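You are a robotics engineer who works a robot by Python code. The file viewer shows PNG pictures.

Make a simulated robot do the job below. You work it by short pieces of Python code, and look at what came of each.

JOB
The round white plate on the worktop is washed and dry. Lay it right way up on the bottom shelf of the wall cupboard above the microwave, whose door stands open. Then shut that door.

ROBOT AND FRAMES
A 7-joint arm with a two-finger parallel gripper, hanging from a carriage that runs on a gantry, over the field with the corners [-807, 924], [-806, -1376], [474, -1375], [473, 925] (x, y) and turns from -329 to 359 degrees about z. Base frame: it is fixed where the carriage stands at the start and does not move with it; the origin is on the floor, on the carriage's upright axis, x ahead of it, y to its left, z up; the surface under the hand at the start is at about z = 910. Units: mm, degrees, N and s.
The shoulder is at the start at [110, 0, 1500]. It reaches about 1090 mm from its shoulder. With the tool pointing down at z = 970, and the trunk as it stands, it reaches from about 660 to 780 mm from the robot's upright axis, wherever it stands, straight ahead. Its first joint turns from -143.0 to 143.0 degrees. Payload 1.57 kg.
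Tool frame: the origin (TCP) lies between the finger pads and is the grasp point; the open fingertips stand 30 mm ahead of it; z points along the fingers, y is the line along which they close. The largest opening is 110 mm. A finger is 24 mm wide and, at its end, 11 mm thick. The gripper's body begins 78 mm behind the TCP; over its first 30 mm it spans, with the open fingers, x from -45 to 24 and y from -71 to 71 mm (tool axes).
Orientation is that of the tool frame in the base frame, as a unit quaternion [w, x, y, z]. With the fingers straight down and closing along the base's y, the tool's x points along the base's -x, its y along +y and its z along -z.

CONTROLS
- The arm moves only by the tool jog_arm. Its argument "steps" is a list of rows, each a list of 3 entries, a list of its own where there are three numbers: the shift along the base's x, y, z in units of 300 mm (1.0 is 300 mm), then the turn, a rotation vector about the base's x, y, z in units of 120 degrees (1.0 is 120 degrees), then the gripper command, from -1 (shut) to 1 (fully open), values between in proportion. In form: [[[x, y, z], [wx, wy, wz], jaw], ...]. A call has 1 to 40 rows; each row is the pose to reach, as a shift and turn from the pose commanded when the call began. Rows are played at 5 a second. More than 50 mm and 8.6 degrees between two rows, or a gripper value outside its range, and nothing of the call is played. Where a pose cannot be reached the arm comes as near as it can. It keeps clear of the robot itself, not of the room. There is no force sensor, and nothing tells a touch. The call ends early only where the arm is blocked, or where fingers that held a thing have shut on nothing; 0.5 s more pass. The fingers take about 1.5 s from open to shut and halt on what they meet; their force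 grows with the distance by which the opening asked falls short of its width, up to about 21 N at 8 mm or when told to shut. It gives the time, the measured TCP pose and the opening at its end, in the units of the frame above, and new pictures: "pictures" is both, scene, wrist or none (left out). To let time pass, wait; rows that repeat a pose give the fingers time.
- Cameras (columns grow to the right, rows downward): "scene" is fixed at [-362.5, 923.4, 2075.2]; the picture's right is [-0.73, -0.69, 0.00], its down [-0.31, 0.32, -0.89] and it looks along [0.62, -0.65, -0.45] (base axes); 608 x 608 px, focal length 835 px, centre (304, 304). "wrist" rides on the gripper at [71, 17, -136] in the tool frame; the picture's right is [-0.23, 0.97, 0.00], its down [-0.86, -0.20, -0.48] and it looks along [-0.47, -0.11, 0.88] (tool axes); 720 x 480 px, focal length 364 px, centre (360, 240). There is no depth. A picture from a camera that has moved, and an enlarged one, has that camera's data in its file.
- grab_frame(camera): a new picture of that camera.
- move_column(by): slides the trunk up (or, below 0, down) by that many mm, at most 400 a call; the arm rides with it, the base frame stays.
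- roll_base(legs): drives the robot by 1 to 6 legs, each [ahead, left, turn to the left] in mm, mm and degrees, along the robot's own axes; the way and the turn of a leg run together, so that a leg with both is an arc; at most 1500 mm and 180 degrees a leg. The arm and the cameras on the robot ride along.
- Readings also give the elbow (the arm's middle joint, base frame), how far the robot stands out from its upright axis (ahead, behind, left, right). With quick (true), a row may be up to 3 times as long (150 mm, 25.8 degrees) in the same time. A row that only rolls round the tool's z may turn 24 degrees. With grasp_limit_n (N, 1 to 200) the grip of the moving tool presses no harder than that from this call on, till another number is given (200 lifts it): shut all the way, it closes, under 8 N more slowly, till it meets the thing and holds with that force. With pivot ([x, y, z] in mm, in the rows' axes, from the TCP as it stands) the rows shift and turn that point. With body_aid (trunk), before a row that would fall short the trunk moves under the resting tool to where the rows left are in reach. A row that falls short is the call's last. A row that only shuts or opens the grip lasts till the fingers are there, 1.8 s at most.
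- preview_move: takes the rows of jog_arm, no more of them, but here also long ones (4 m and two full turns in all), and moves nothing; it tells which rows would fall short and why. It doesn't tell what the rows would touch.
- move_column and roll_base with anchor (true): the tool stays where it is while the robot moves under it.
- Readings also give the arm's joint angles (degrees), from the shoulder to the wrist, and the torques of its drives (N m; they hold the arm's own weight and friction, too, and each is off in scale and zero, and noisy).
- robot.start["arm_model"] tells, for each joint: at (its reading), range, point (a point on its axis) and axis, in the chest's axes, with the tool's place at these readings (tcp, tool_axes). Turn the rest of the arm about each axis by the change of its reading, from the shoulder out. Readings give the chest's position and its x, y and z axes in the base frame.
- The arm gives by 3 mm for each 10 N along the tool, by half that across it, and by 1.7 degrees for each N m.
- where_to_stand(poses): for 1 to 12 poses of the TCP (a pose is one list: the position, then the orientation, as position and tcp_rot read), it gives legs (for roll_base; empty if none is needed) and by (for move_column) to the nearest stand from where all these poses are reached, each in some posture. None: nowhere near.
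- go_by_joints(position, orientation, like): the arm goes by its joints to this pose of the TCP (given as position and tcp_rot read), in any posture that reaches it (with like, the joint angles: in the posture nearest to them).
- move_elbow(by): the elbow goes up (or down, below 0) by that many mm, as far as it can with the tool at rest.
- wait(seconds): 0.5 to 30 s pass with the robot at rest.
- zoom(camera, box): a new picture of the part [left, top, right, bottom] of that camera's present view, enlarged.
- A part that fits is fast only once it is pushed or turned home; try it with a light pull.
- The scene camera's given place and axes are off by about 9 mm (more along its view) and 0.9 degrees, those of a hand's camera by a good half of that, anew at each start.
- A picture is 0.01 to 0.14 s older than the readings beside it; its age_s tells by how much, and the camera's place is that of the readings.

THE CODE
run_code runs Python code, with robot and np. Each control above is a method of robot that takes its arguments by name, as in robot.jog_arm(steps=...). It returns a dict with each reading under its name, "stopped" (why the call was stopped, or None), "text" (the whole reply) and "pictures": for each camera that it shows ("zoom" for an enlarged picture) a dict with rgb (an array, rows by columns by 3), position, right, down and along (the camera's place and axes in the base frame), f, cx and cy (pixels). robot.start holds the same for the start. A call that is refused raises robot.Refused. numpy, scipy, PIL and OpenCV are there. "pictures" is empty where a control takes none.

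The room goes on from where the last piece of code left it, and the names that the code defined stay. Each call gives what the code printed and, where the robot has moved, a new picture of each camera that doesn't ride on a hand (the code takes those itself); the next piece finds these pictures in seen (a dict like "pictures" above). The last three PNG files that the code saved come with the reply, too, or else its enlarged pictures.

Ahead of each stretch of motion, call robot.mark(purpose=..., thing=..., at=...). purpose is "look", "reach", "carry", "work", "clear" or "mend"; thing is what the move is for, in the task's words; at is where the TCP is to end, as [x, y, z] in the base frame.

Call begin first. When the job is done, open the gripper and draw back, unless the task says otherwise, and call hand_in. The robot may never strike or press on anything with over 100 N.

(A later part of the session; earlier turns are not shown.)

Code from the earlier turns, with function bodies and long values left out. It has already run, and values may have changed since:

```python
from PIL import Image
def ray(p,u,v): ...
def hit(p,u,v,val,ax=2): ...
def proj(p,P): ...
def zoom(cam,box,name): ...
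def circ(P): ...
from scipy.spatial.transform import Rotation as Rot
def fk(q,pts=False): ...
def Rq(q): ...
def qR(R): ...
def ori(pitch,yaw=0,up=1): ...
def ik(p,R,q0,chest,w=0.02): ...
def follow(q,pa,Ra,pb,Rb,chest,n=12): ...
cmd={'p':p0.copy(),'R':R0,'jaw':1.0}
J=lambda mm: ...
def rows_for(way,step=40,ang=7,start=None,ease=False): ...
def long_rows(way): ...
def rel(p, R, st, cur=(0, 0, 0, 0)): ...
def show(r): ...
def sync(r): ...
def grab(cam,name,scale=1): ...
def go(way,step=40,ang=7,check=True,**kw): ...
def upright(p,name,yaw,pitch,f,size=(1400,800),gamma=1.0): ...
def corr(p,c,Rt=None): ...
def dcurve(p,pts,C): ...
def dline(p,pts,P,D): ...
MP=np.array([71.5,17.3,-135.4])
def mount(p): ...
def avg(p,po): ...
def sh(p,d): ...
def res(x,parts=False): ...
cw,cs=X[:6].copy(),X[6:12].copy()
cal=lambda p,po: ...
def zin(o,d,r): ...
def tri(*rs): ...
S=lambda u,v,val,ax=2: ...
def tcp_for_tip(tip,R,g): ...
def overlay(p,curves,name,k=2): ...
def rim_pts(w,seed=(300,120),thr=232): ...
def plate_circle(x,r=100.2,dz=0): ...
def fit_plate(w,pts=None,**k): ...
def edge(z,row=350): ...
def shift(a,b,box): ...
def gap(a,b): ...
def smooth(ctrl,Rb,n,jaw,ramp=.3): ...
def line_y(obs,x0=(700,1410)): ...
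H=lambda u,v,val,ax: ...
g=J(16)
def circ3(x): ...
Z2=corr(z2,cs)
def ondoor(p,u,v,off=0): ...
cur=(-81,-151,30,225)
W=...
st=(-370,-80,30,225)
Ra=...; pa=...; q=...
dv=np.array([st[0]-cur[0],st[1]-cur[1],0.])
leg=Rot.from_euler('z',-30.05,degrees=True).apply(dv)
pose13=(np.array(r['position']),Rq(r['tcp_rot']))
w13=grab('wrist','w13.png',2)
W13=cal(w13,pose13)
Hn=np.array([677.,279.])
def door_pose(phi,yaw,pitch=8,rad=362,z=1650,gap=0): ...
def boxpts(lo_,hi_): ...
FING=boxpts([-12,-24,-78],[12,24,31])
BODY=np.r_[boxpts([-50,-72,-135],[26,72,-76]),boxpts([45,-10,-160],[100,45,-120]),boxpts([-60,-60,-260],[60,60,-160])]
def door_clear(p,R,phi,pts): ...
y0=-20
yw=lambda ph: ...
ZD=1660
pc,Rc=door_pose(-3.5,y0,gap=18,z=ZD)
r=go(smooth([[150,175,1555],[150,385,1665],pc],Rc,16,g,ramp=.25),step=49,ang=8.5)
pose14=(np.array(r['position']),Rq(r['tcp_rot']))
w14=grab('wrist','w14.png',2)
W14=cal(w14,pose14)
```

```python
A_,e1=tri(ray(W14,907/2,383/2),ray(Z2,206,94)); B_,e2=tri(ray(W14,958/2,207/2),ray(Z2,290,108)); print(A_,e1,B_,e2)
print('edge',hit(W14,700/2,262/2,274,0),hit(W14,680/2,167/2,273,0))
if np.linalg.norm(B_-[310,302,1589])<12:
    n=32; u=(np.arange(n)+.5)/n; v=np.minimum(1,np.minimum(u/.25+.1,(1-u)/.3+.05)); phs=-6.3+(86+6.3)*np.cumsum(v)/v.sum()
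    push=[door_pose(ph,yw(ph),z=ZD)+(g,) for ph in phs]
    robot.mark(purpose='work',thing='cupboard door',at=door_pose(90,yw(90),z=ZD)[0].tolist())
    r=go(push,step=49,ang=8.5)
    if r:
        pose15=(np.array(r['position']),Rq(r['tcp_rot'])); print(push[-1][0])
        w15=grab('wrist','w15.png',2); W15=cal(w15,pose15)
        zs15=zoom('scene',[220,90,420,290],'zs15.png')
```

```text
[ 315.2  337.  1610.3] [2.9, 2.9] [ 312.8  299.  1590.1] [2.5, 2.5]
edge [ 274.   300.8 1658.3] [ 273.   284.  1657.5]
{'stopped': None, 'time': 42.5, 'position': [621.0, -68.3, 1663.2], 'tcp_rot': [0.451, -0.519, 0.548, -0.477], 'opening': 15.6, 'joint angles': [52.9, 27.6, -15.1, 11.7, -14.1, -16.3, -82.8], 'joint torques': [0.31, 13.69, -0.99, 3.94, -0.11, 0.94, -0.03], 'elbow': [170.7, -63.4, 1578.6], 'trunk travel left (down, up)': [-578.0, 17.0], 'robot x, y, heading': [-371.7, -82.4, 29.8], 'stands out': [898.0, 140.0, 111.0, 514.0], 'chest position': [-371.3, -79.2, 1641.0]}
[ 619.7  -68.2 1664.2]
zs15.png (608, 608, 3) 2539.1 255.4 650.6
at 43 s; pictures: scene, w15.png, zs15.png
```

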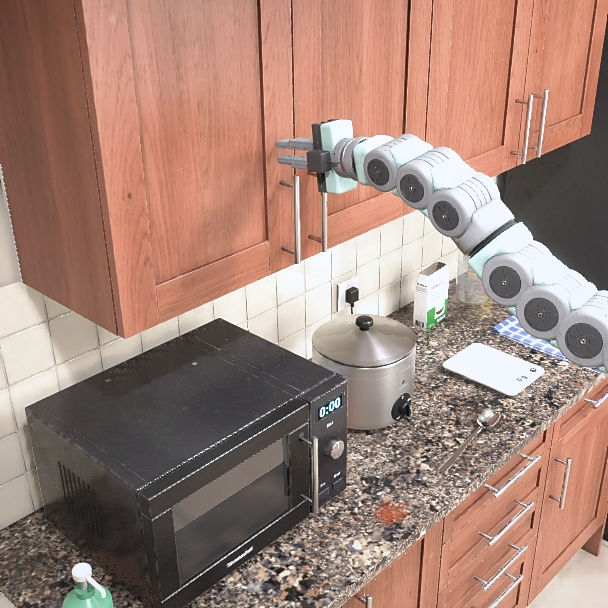

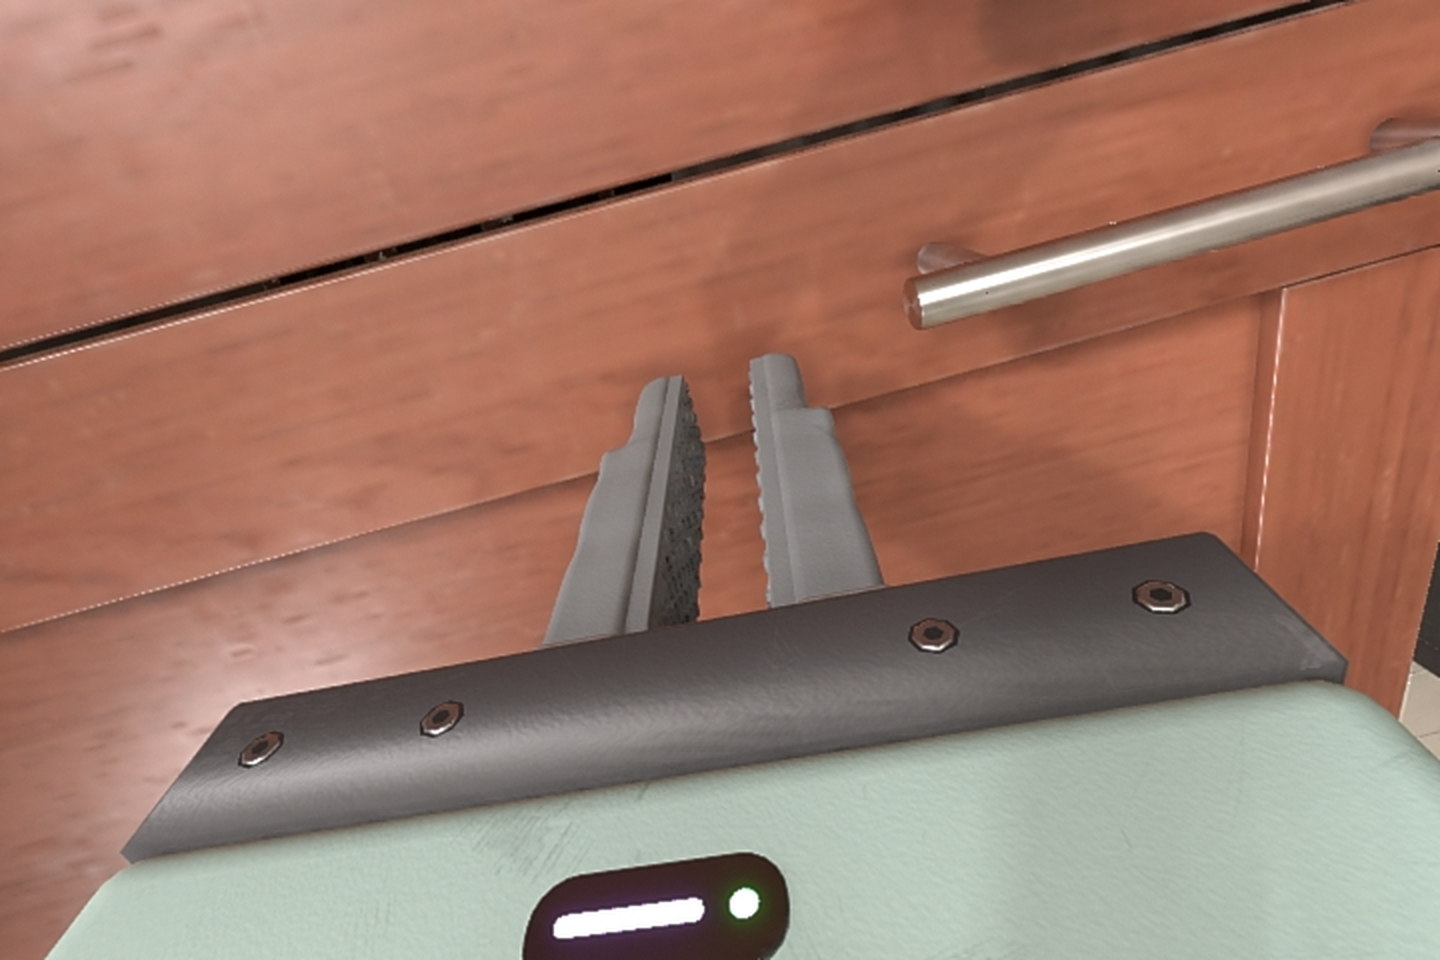

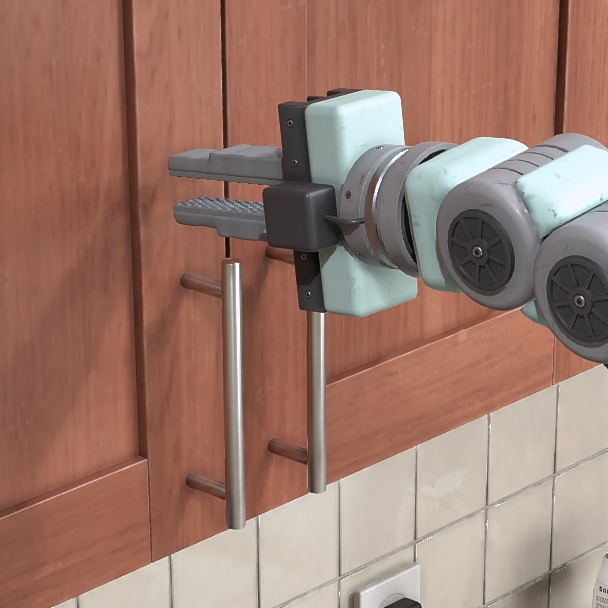

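```python
zs16=zoom('scene',[250,205,352,307],'zs16.png')
Image.fromarray(zs16['rgb']).resize((1216,1216),Image.LANCZOS).save('zs16.png')
Z=corr(zs16,cs); im=zs16['rgb'].astype(float); red=im[...,0]-im[...,1]
out=[]
for u in list(range(20,250,30))+list(range(330,410,25))+list(range(490,600,30)):
    col=red[:,u-1:u+2].mean(1); v=np.max(np.where(col[:520]>33)[0]); vv=v+(col[v]-33)/(col[v]-col[v+1])+.5
    out.append(hit(Z,u+.5,vv,1418.5)[:2])
print(np.array(out).T)
print('handle',tri(ray(W15,912/2,304/2),ray(corr(zs15,cs),231,261)),'post',tri(ray(W15,933/2,261/2),ray(corr(zs15,cs),186,280)))
sN=grab('scene','sN.png',2)
```

```text
zs16.png (608, 608, 3) 4978.6 321.9 590.1
[[ 673.6  673.6  673.9  674.1  674.5  674.9  674.9  675.   676.4  676.7
   676.8  677.   678.1  678.2  678.5  678.7]
 [  -7.3  -20.   -33.1  -46.2  -59.6  -73.2  -86.6 -100.2 -147.8 -159.9
  -172.  -184.2 -227.2 -242.4 -258.  -273.7]]
handle (array([ 638.9,  -86.5, 1611.6]), [1.2, 1.2]) post (array([ 676.6,  -86.3, 1591.5]), [1.0, 1.0])
at 43 s; pictures: zs16.png, sN.png
```

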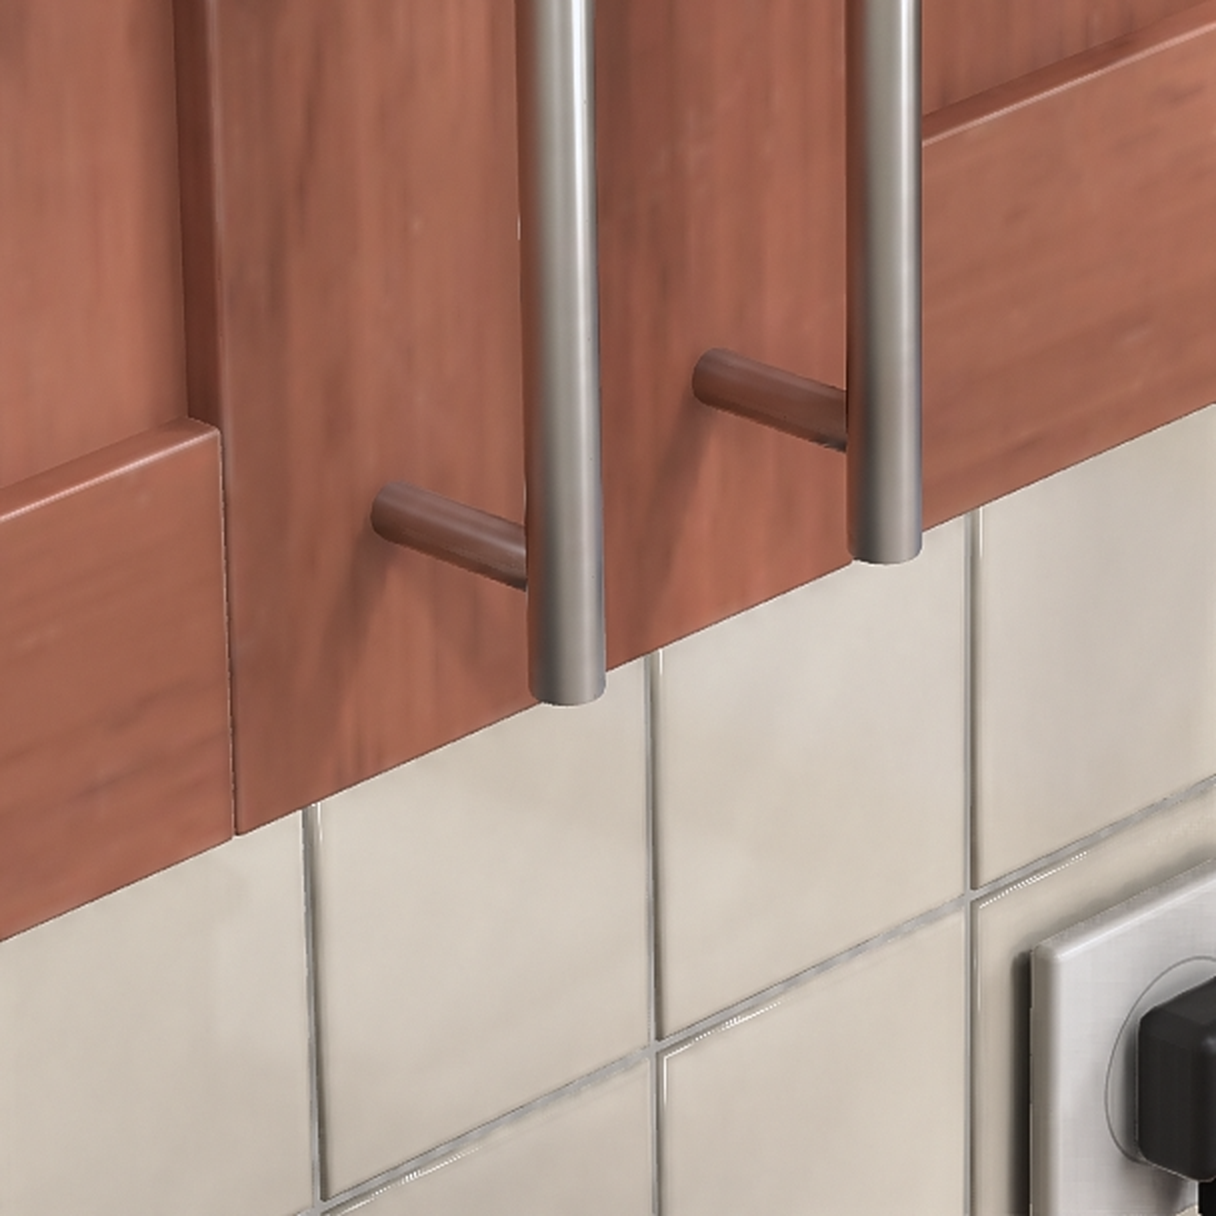

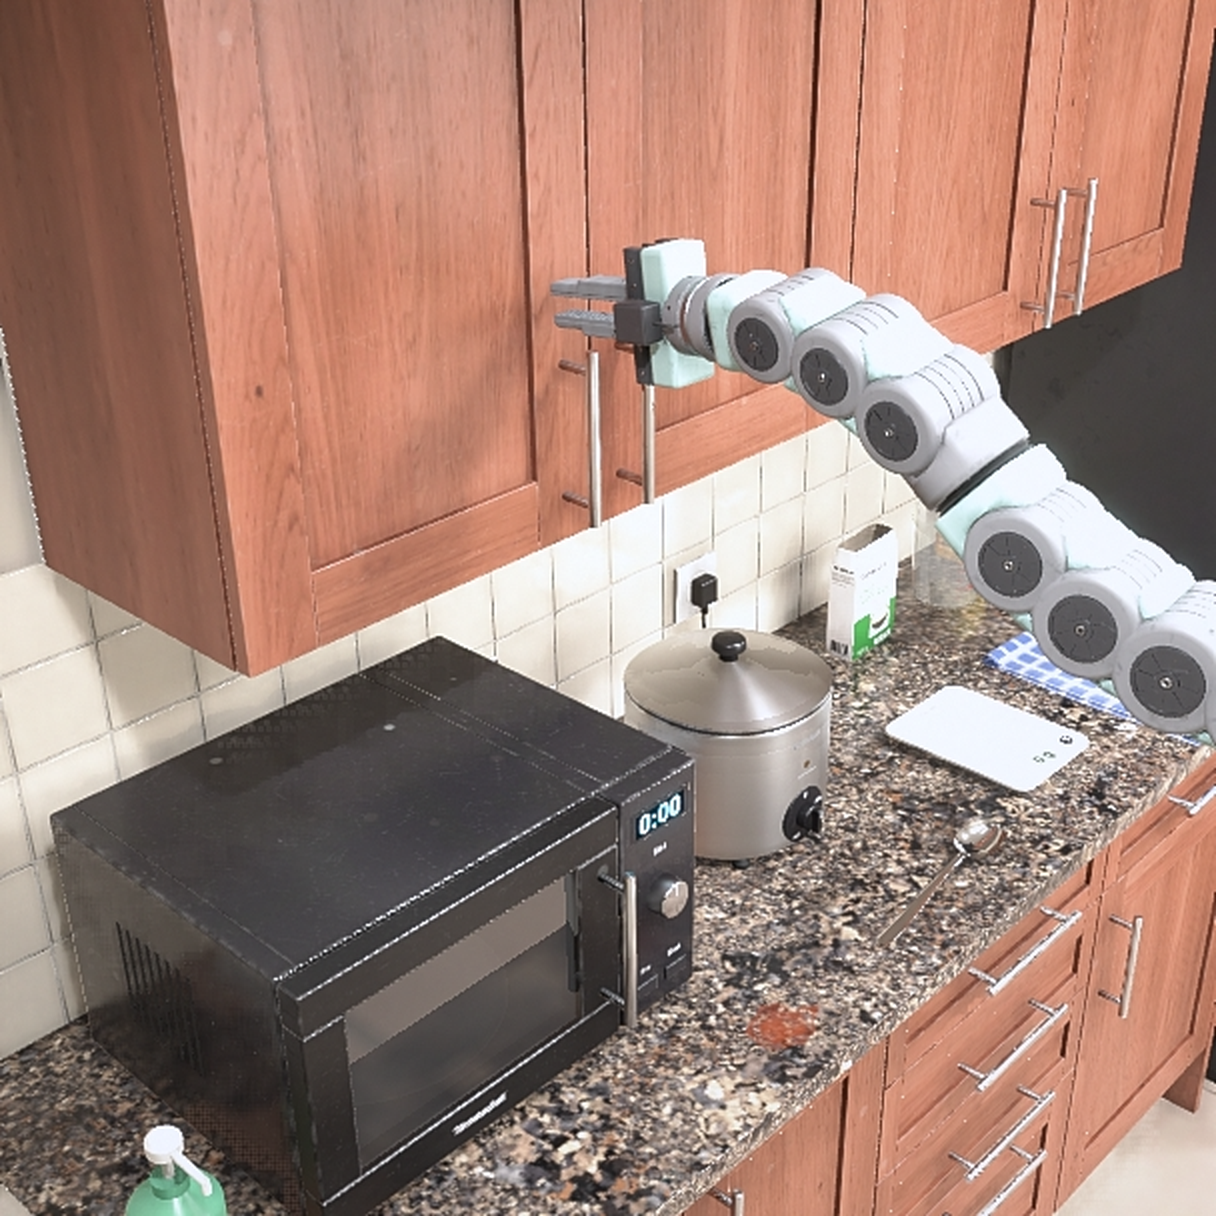

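```python
pf=cmd['p']+[-150,0,0]
robot.mark(purpose='clear',thing='cupboard door',at=pf.tolist())
way=smooth([pf],cmd['R'],10,g)
way=[(p,R,g if cmd['p'][0]-p[0]<45 else 1.0) for p,R,_ in way]
r=go(way,step=49,ang=8.5)
zs17=zoom('scene',[250,205,352,307],'zs17.png'); w17=grab('wrist','w17.png')
```

```text
{'stopped': None, 'time': 45.0, 'position': [470.3, -68.0, 1663.9], 'tcp_rot': [0.451, -0.52, 0.547, -0.477], 'opening': 110.2, 'joint angles': [47.5, 19.8, -21.7, 26.5, -26.1, -27.6, -105.6], 'joint torques': [-0.72, 10.45, -2.39, 2.09, 0.53, 0.91, 0.05], 'elbow': [104.9, 5.3, 1513.8], 'trunk travel left (down, up)': [-578.0, 17.0], 'robot x, y, heading': [-371.7, -82.4, 29.8], 'stands out': [773.0, 140.0, 111.0, 442.0], 'chest position': [-370.5, -79.5, 1630.0]}
zs17.png (608, 608, 3) 4978.6 321.9 590.1
at 45 s; pictures: scene, zs17.png, w17.png
```

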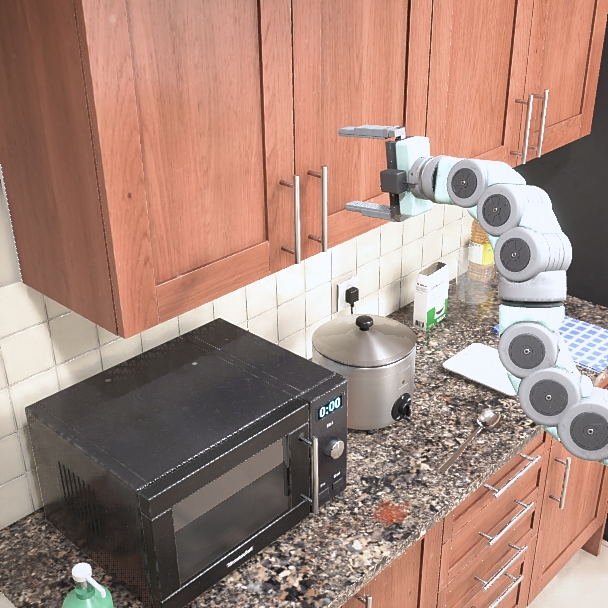

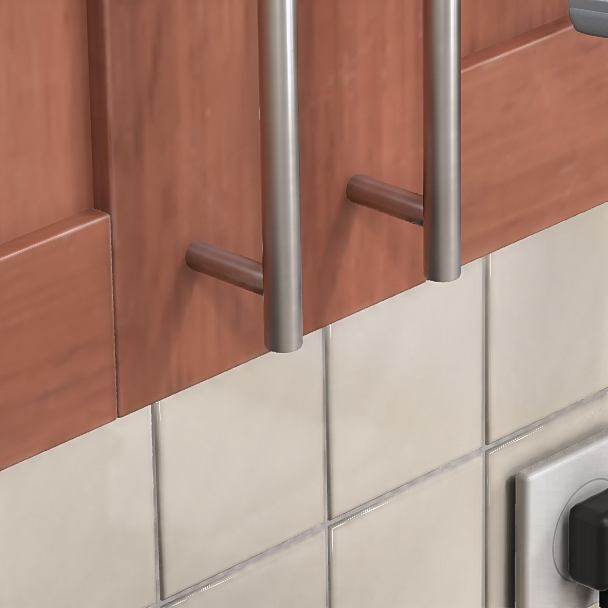

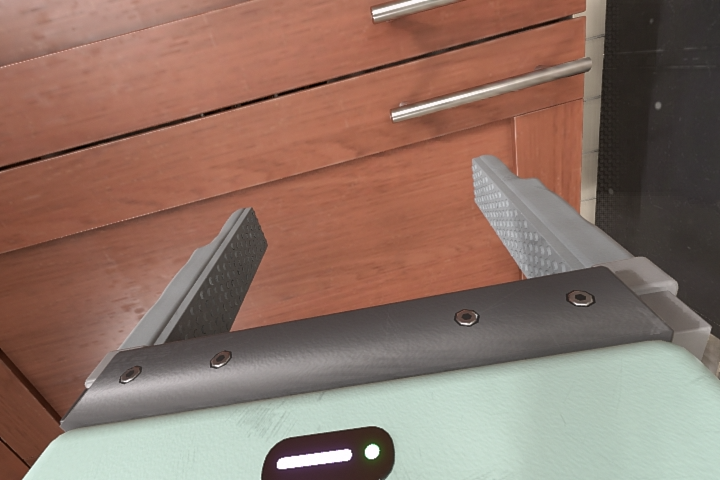

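Request:
hand_in()

```text
Handed in.
```

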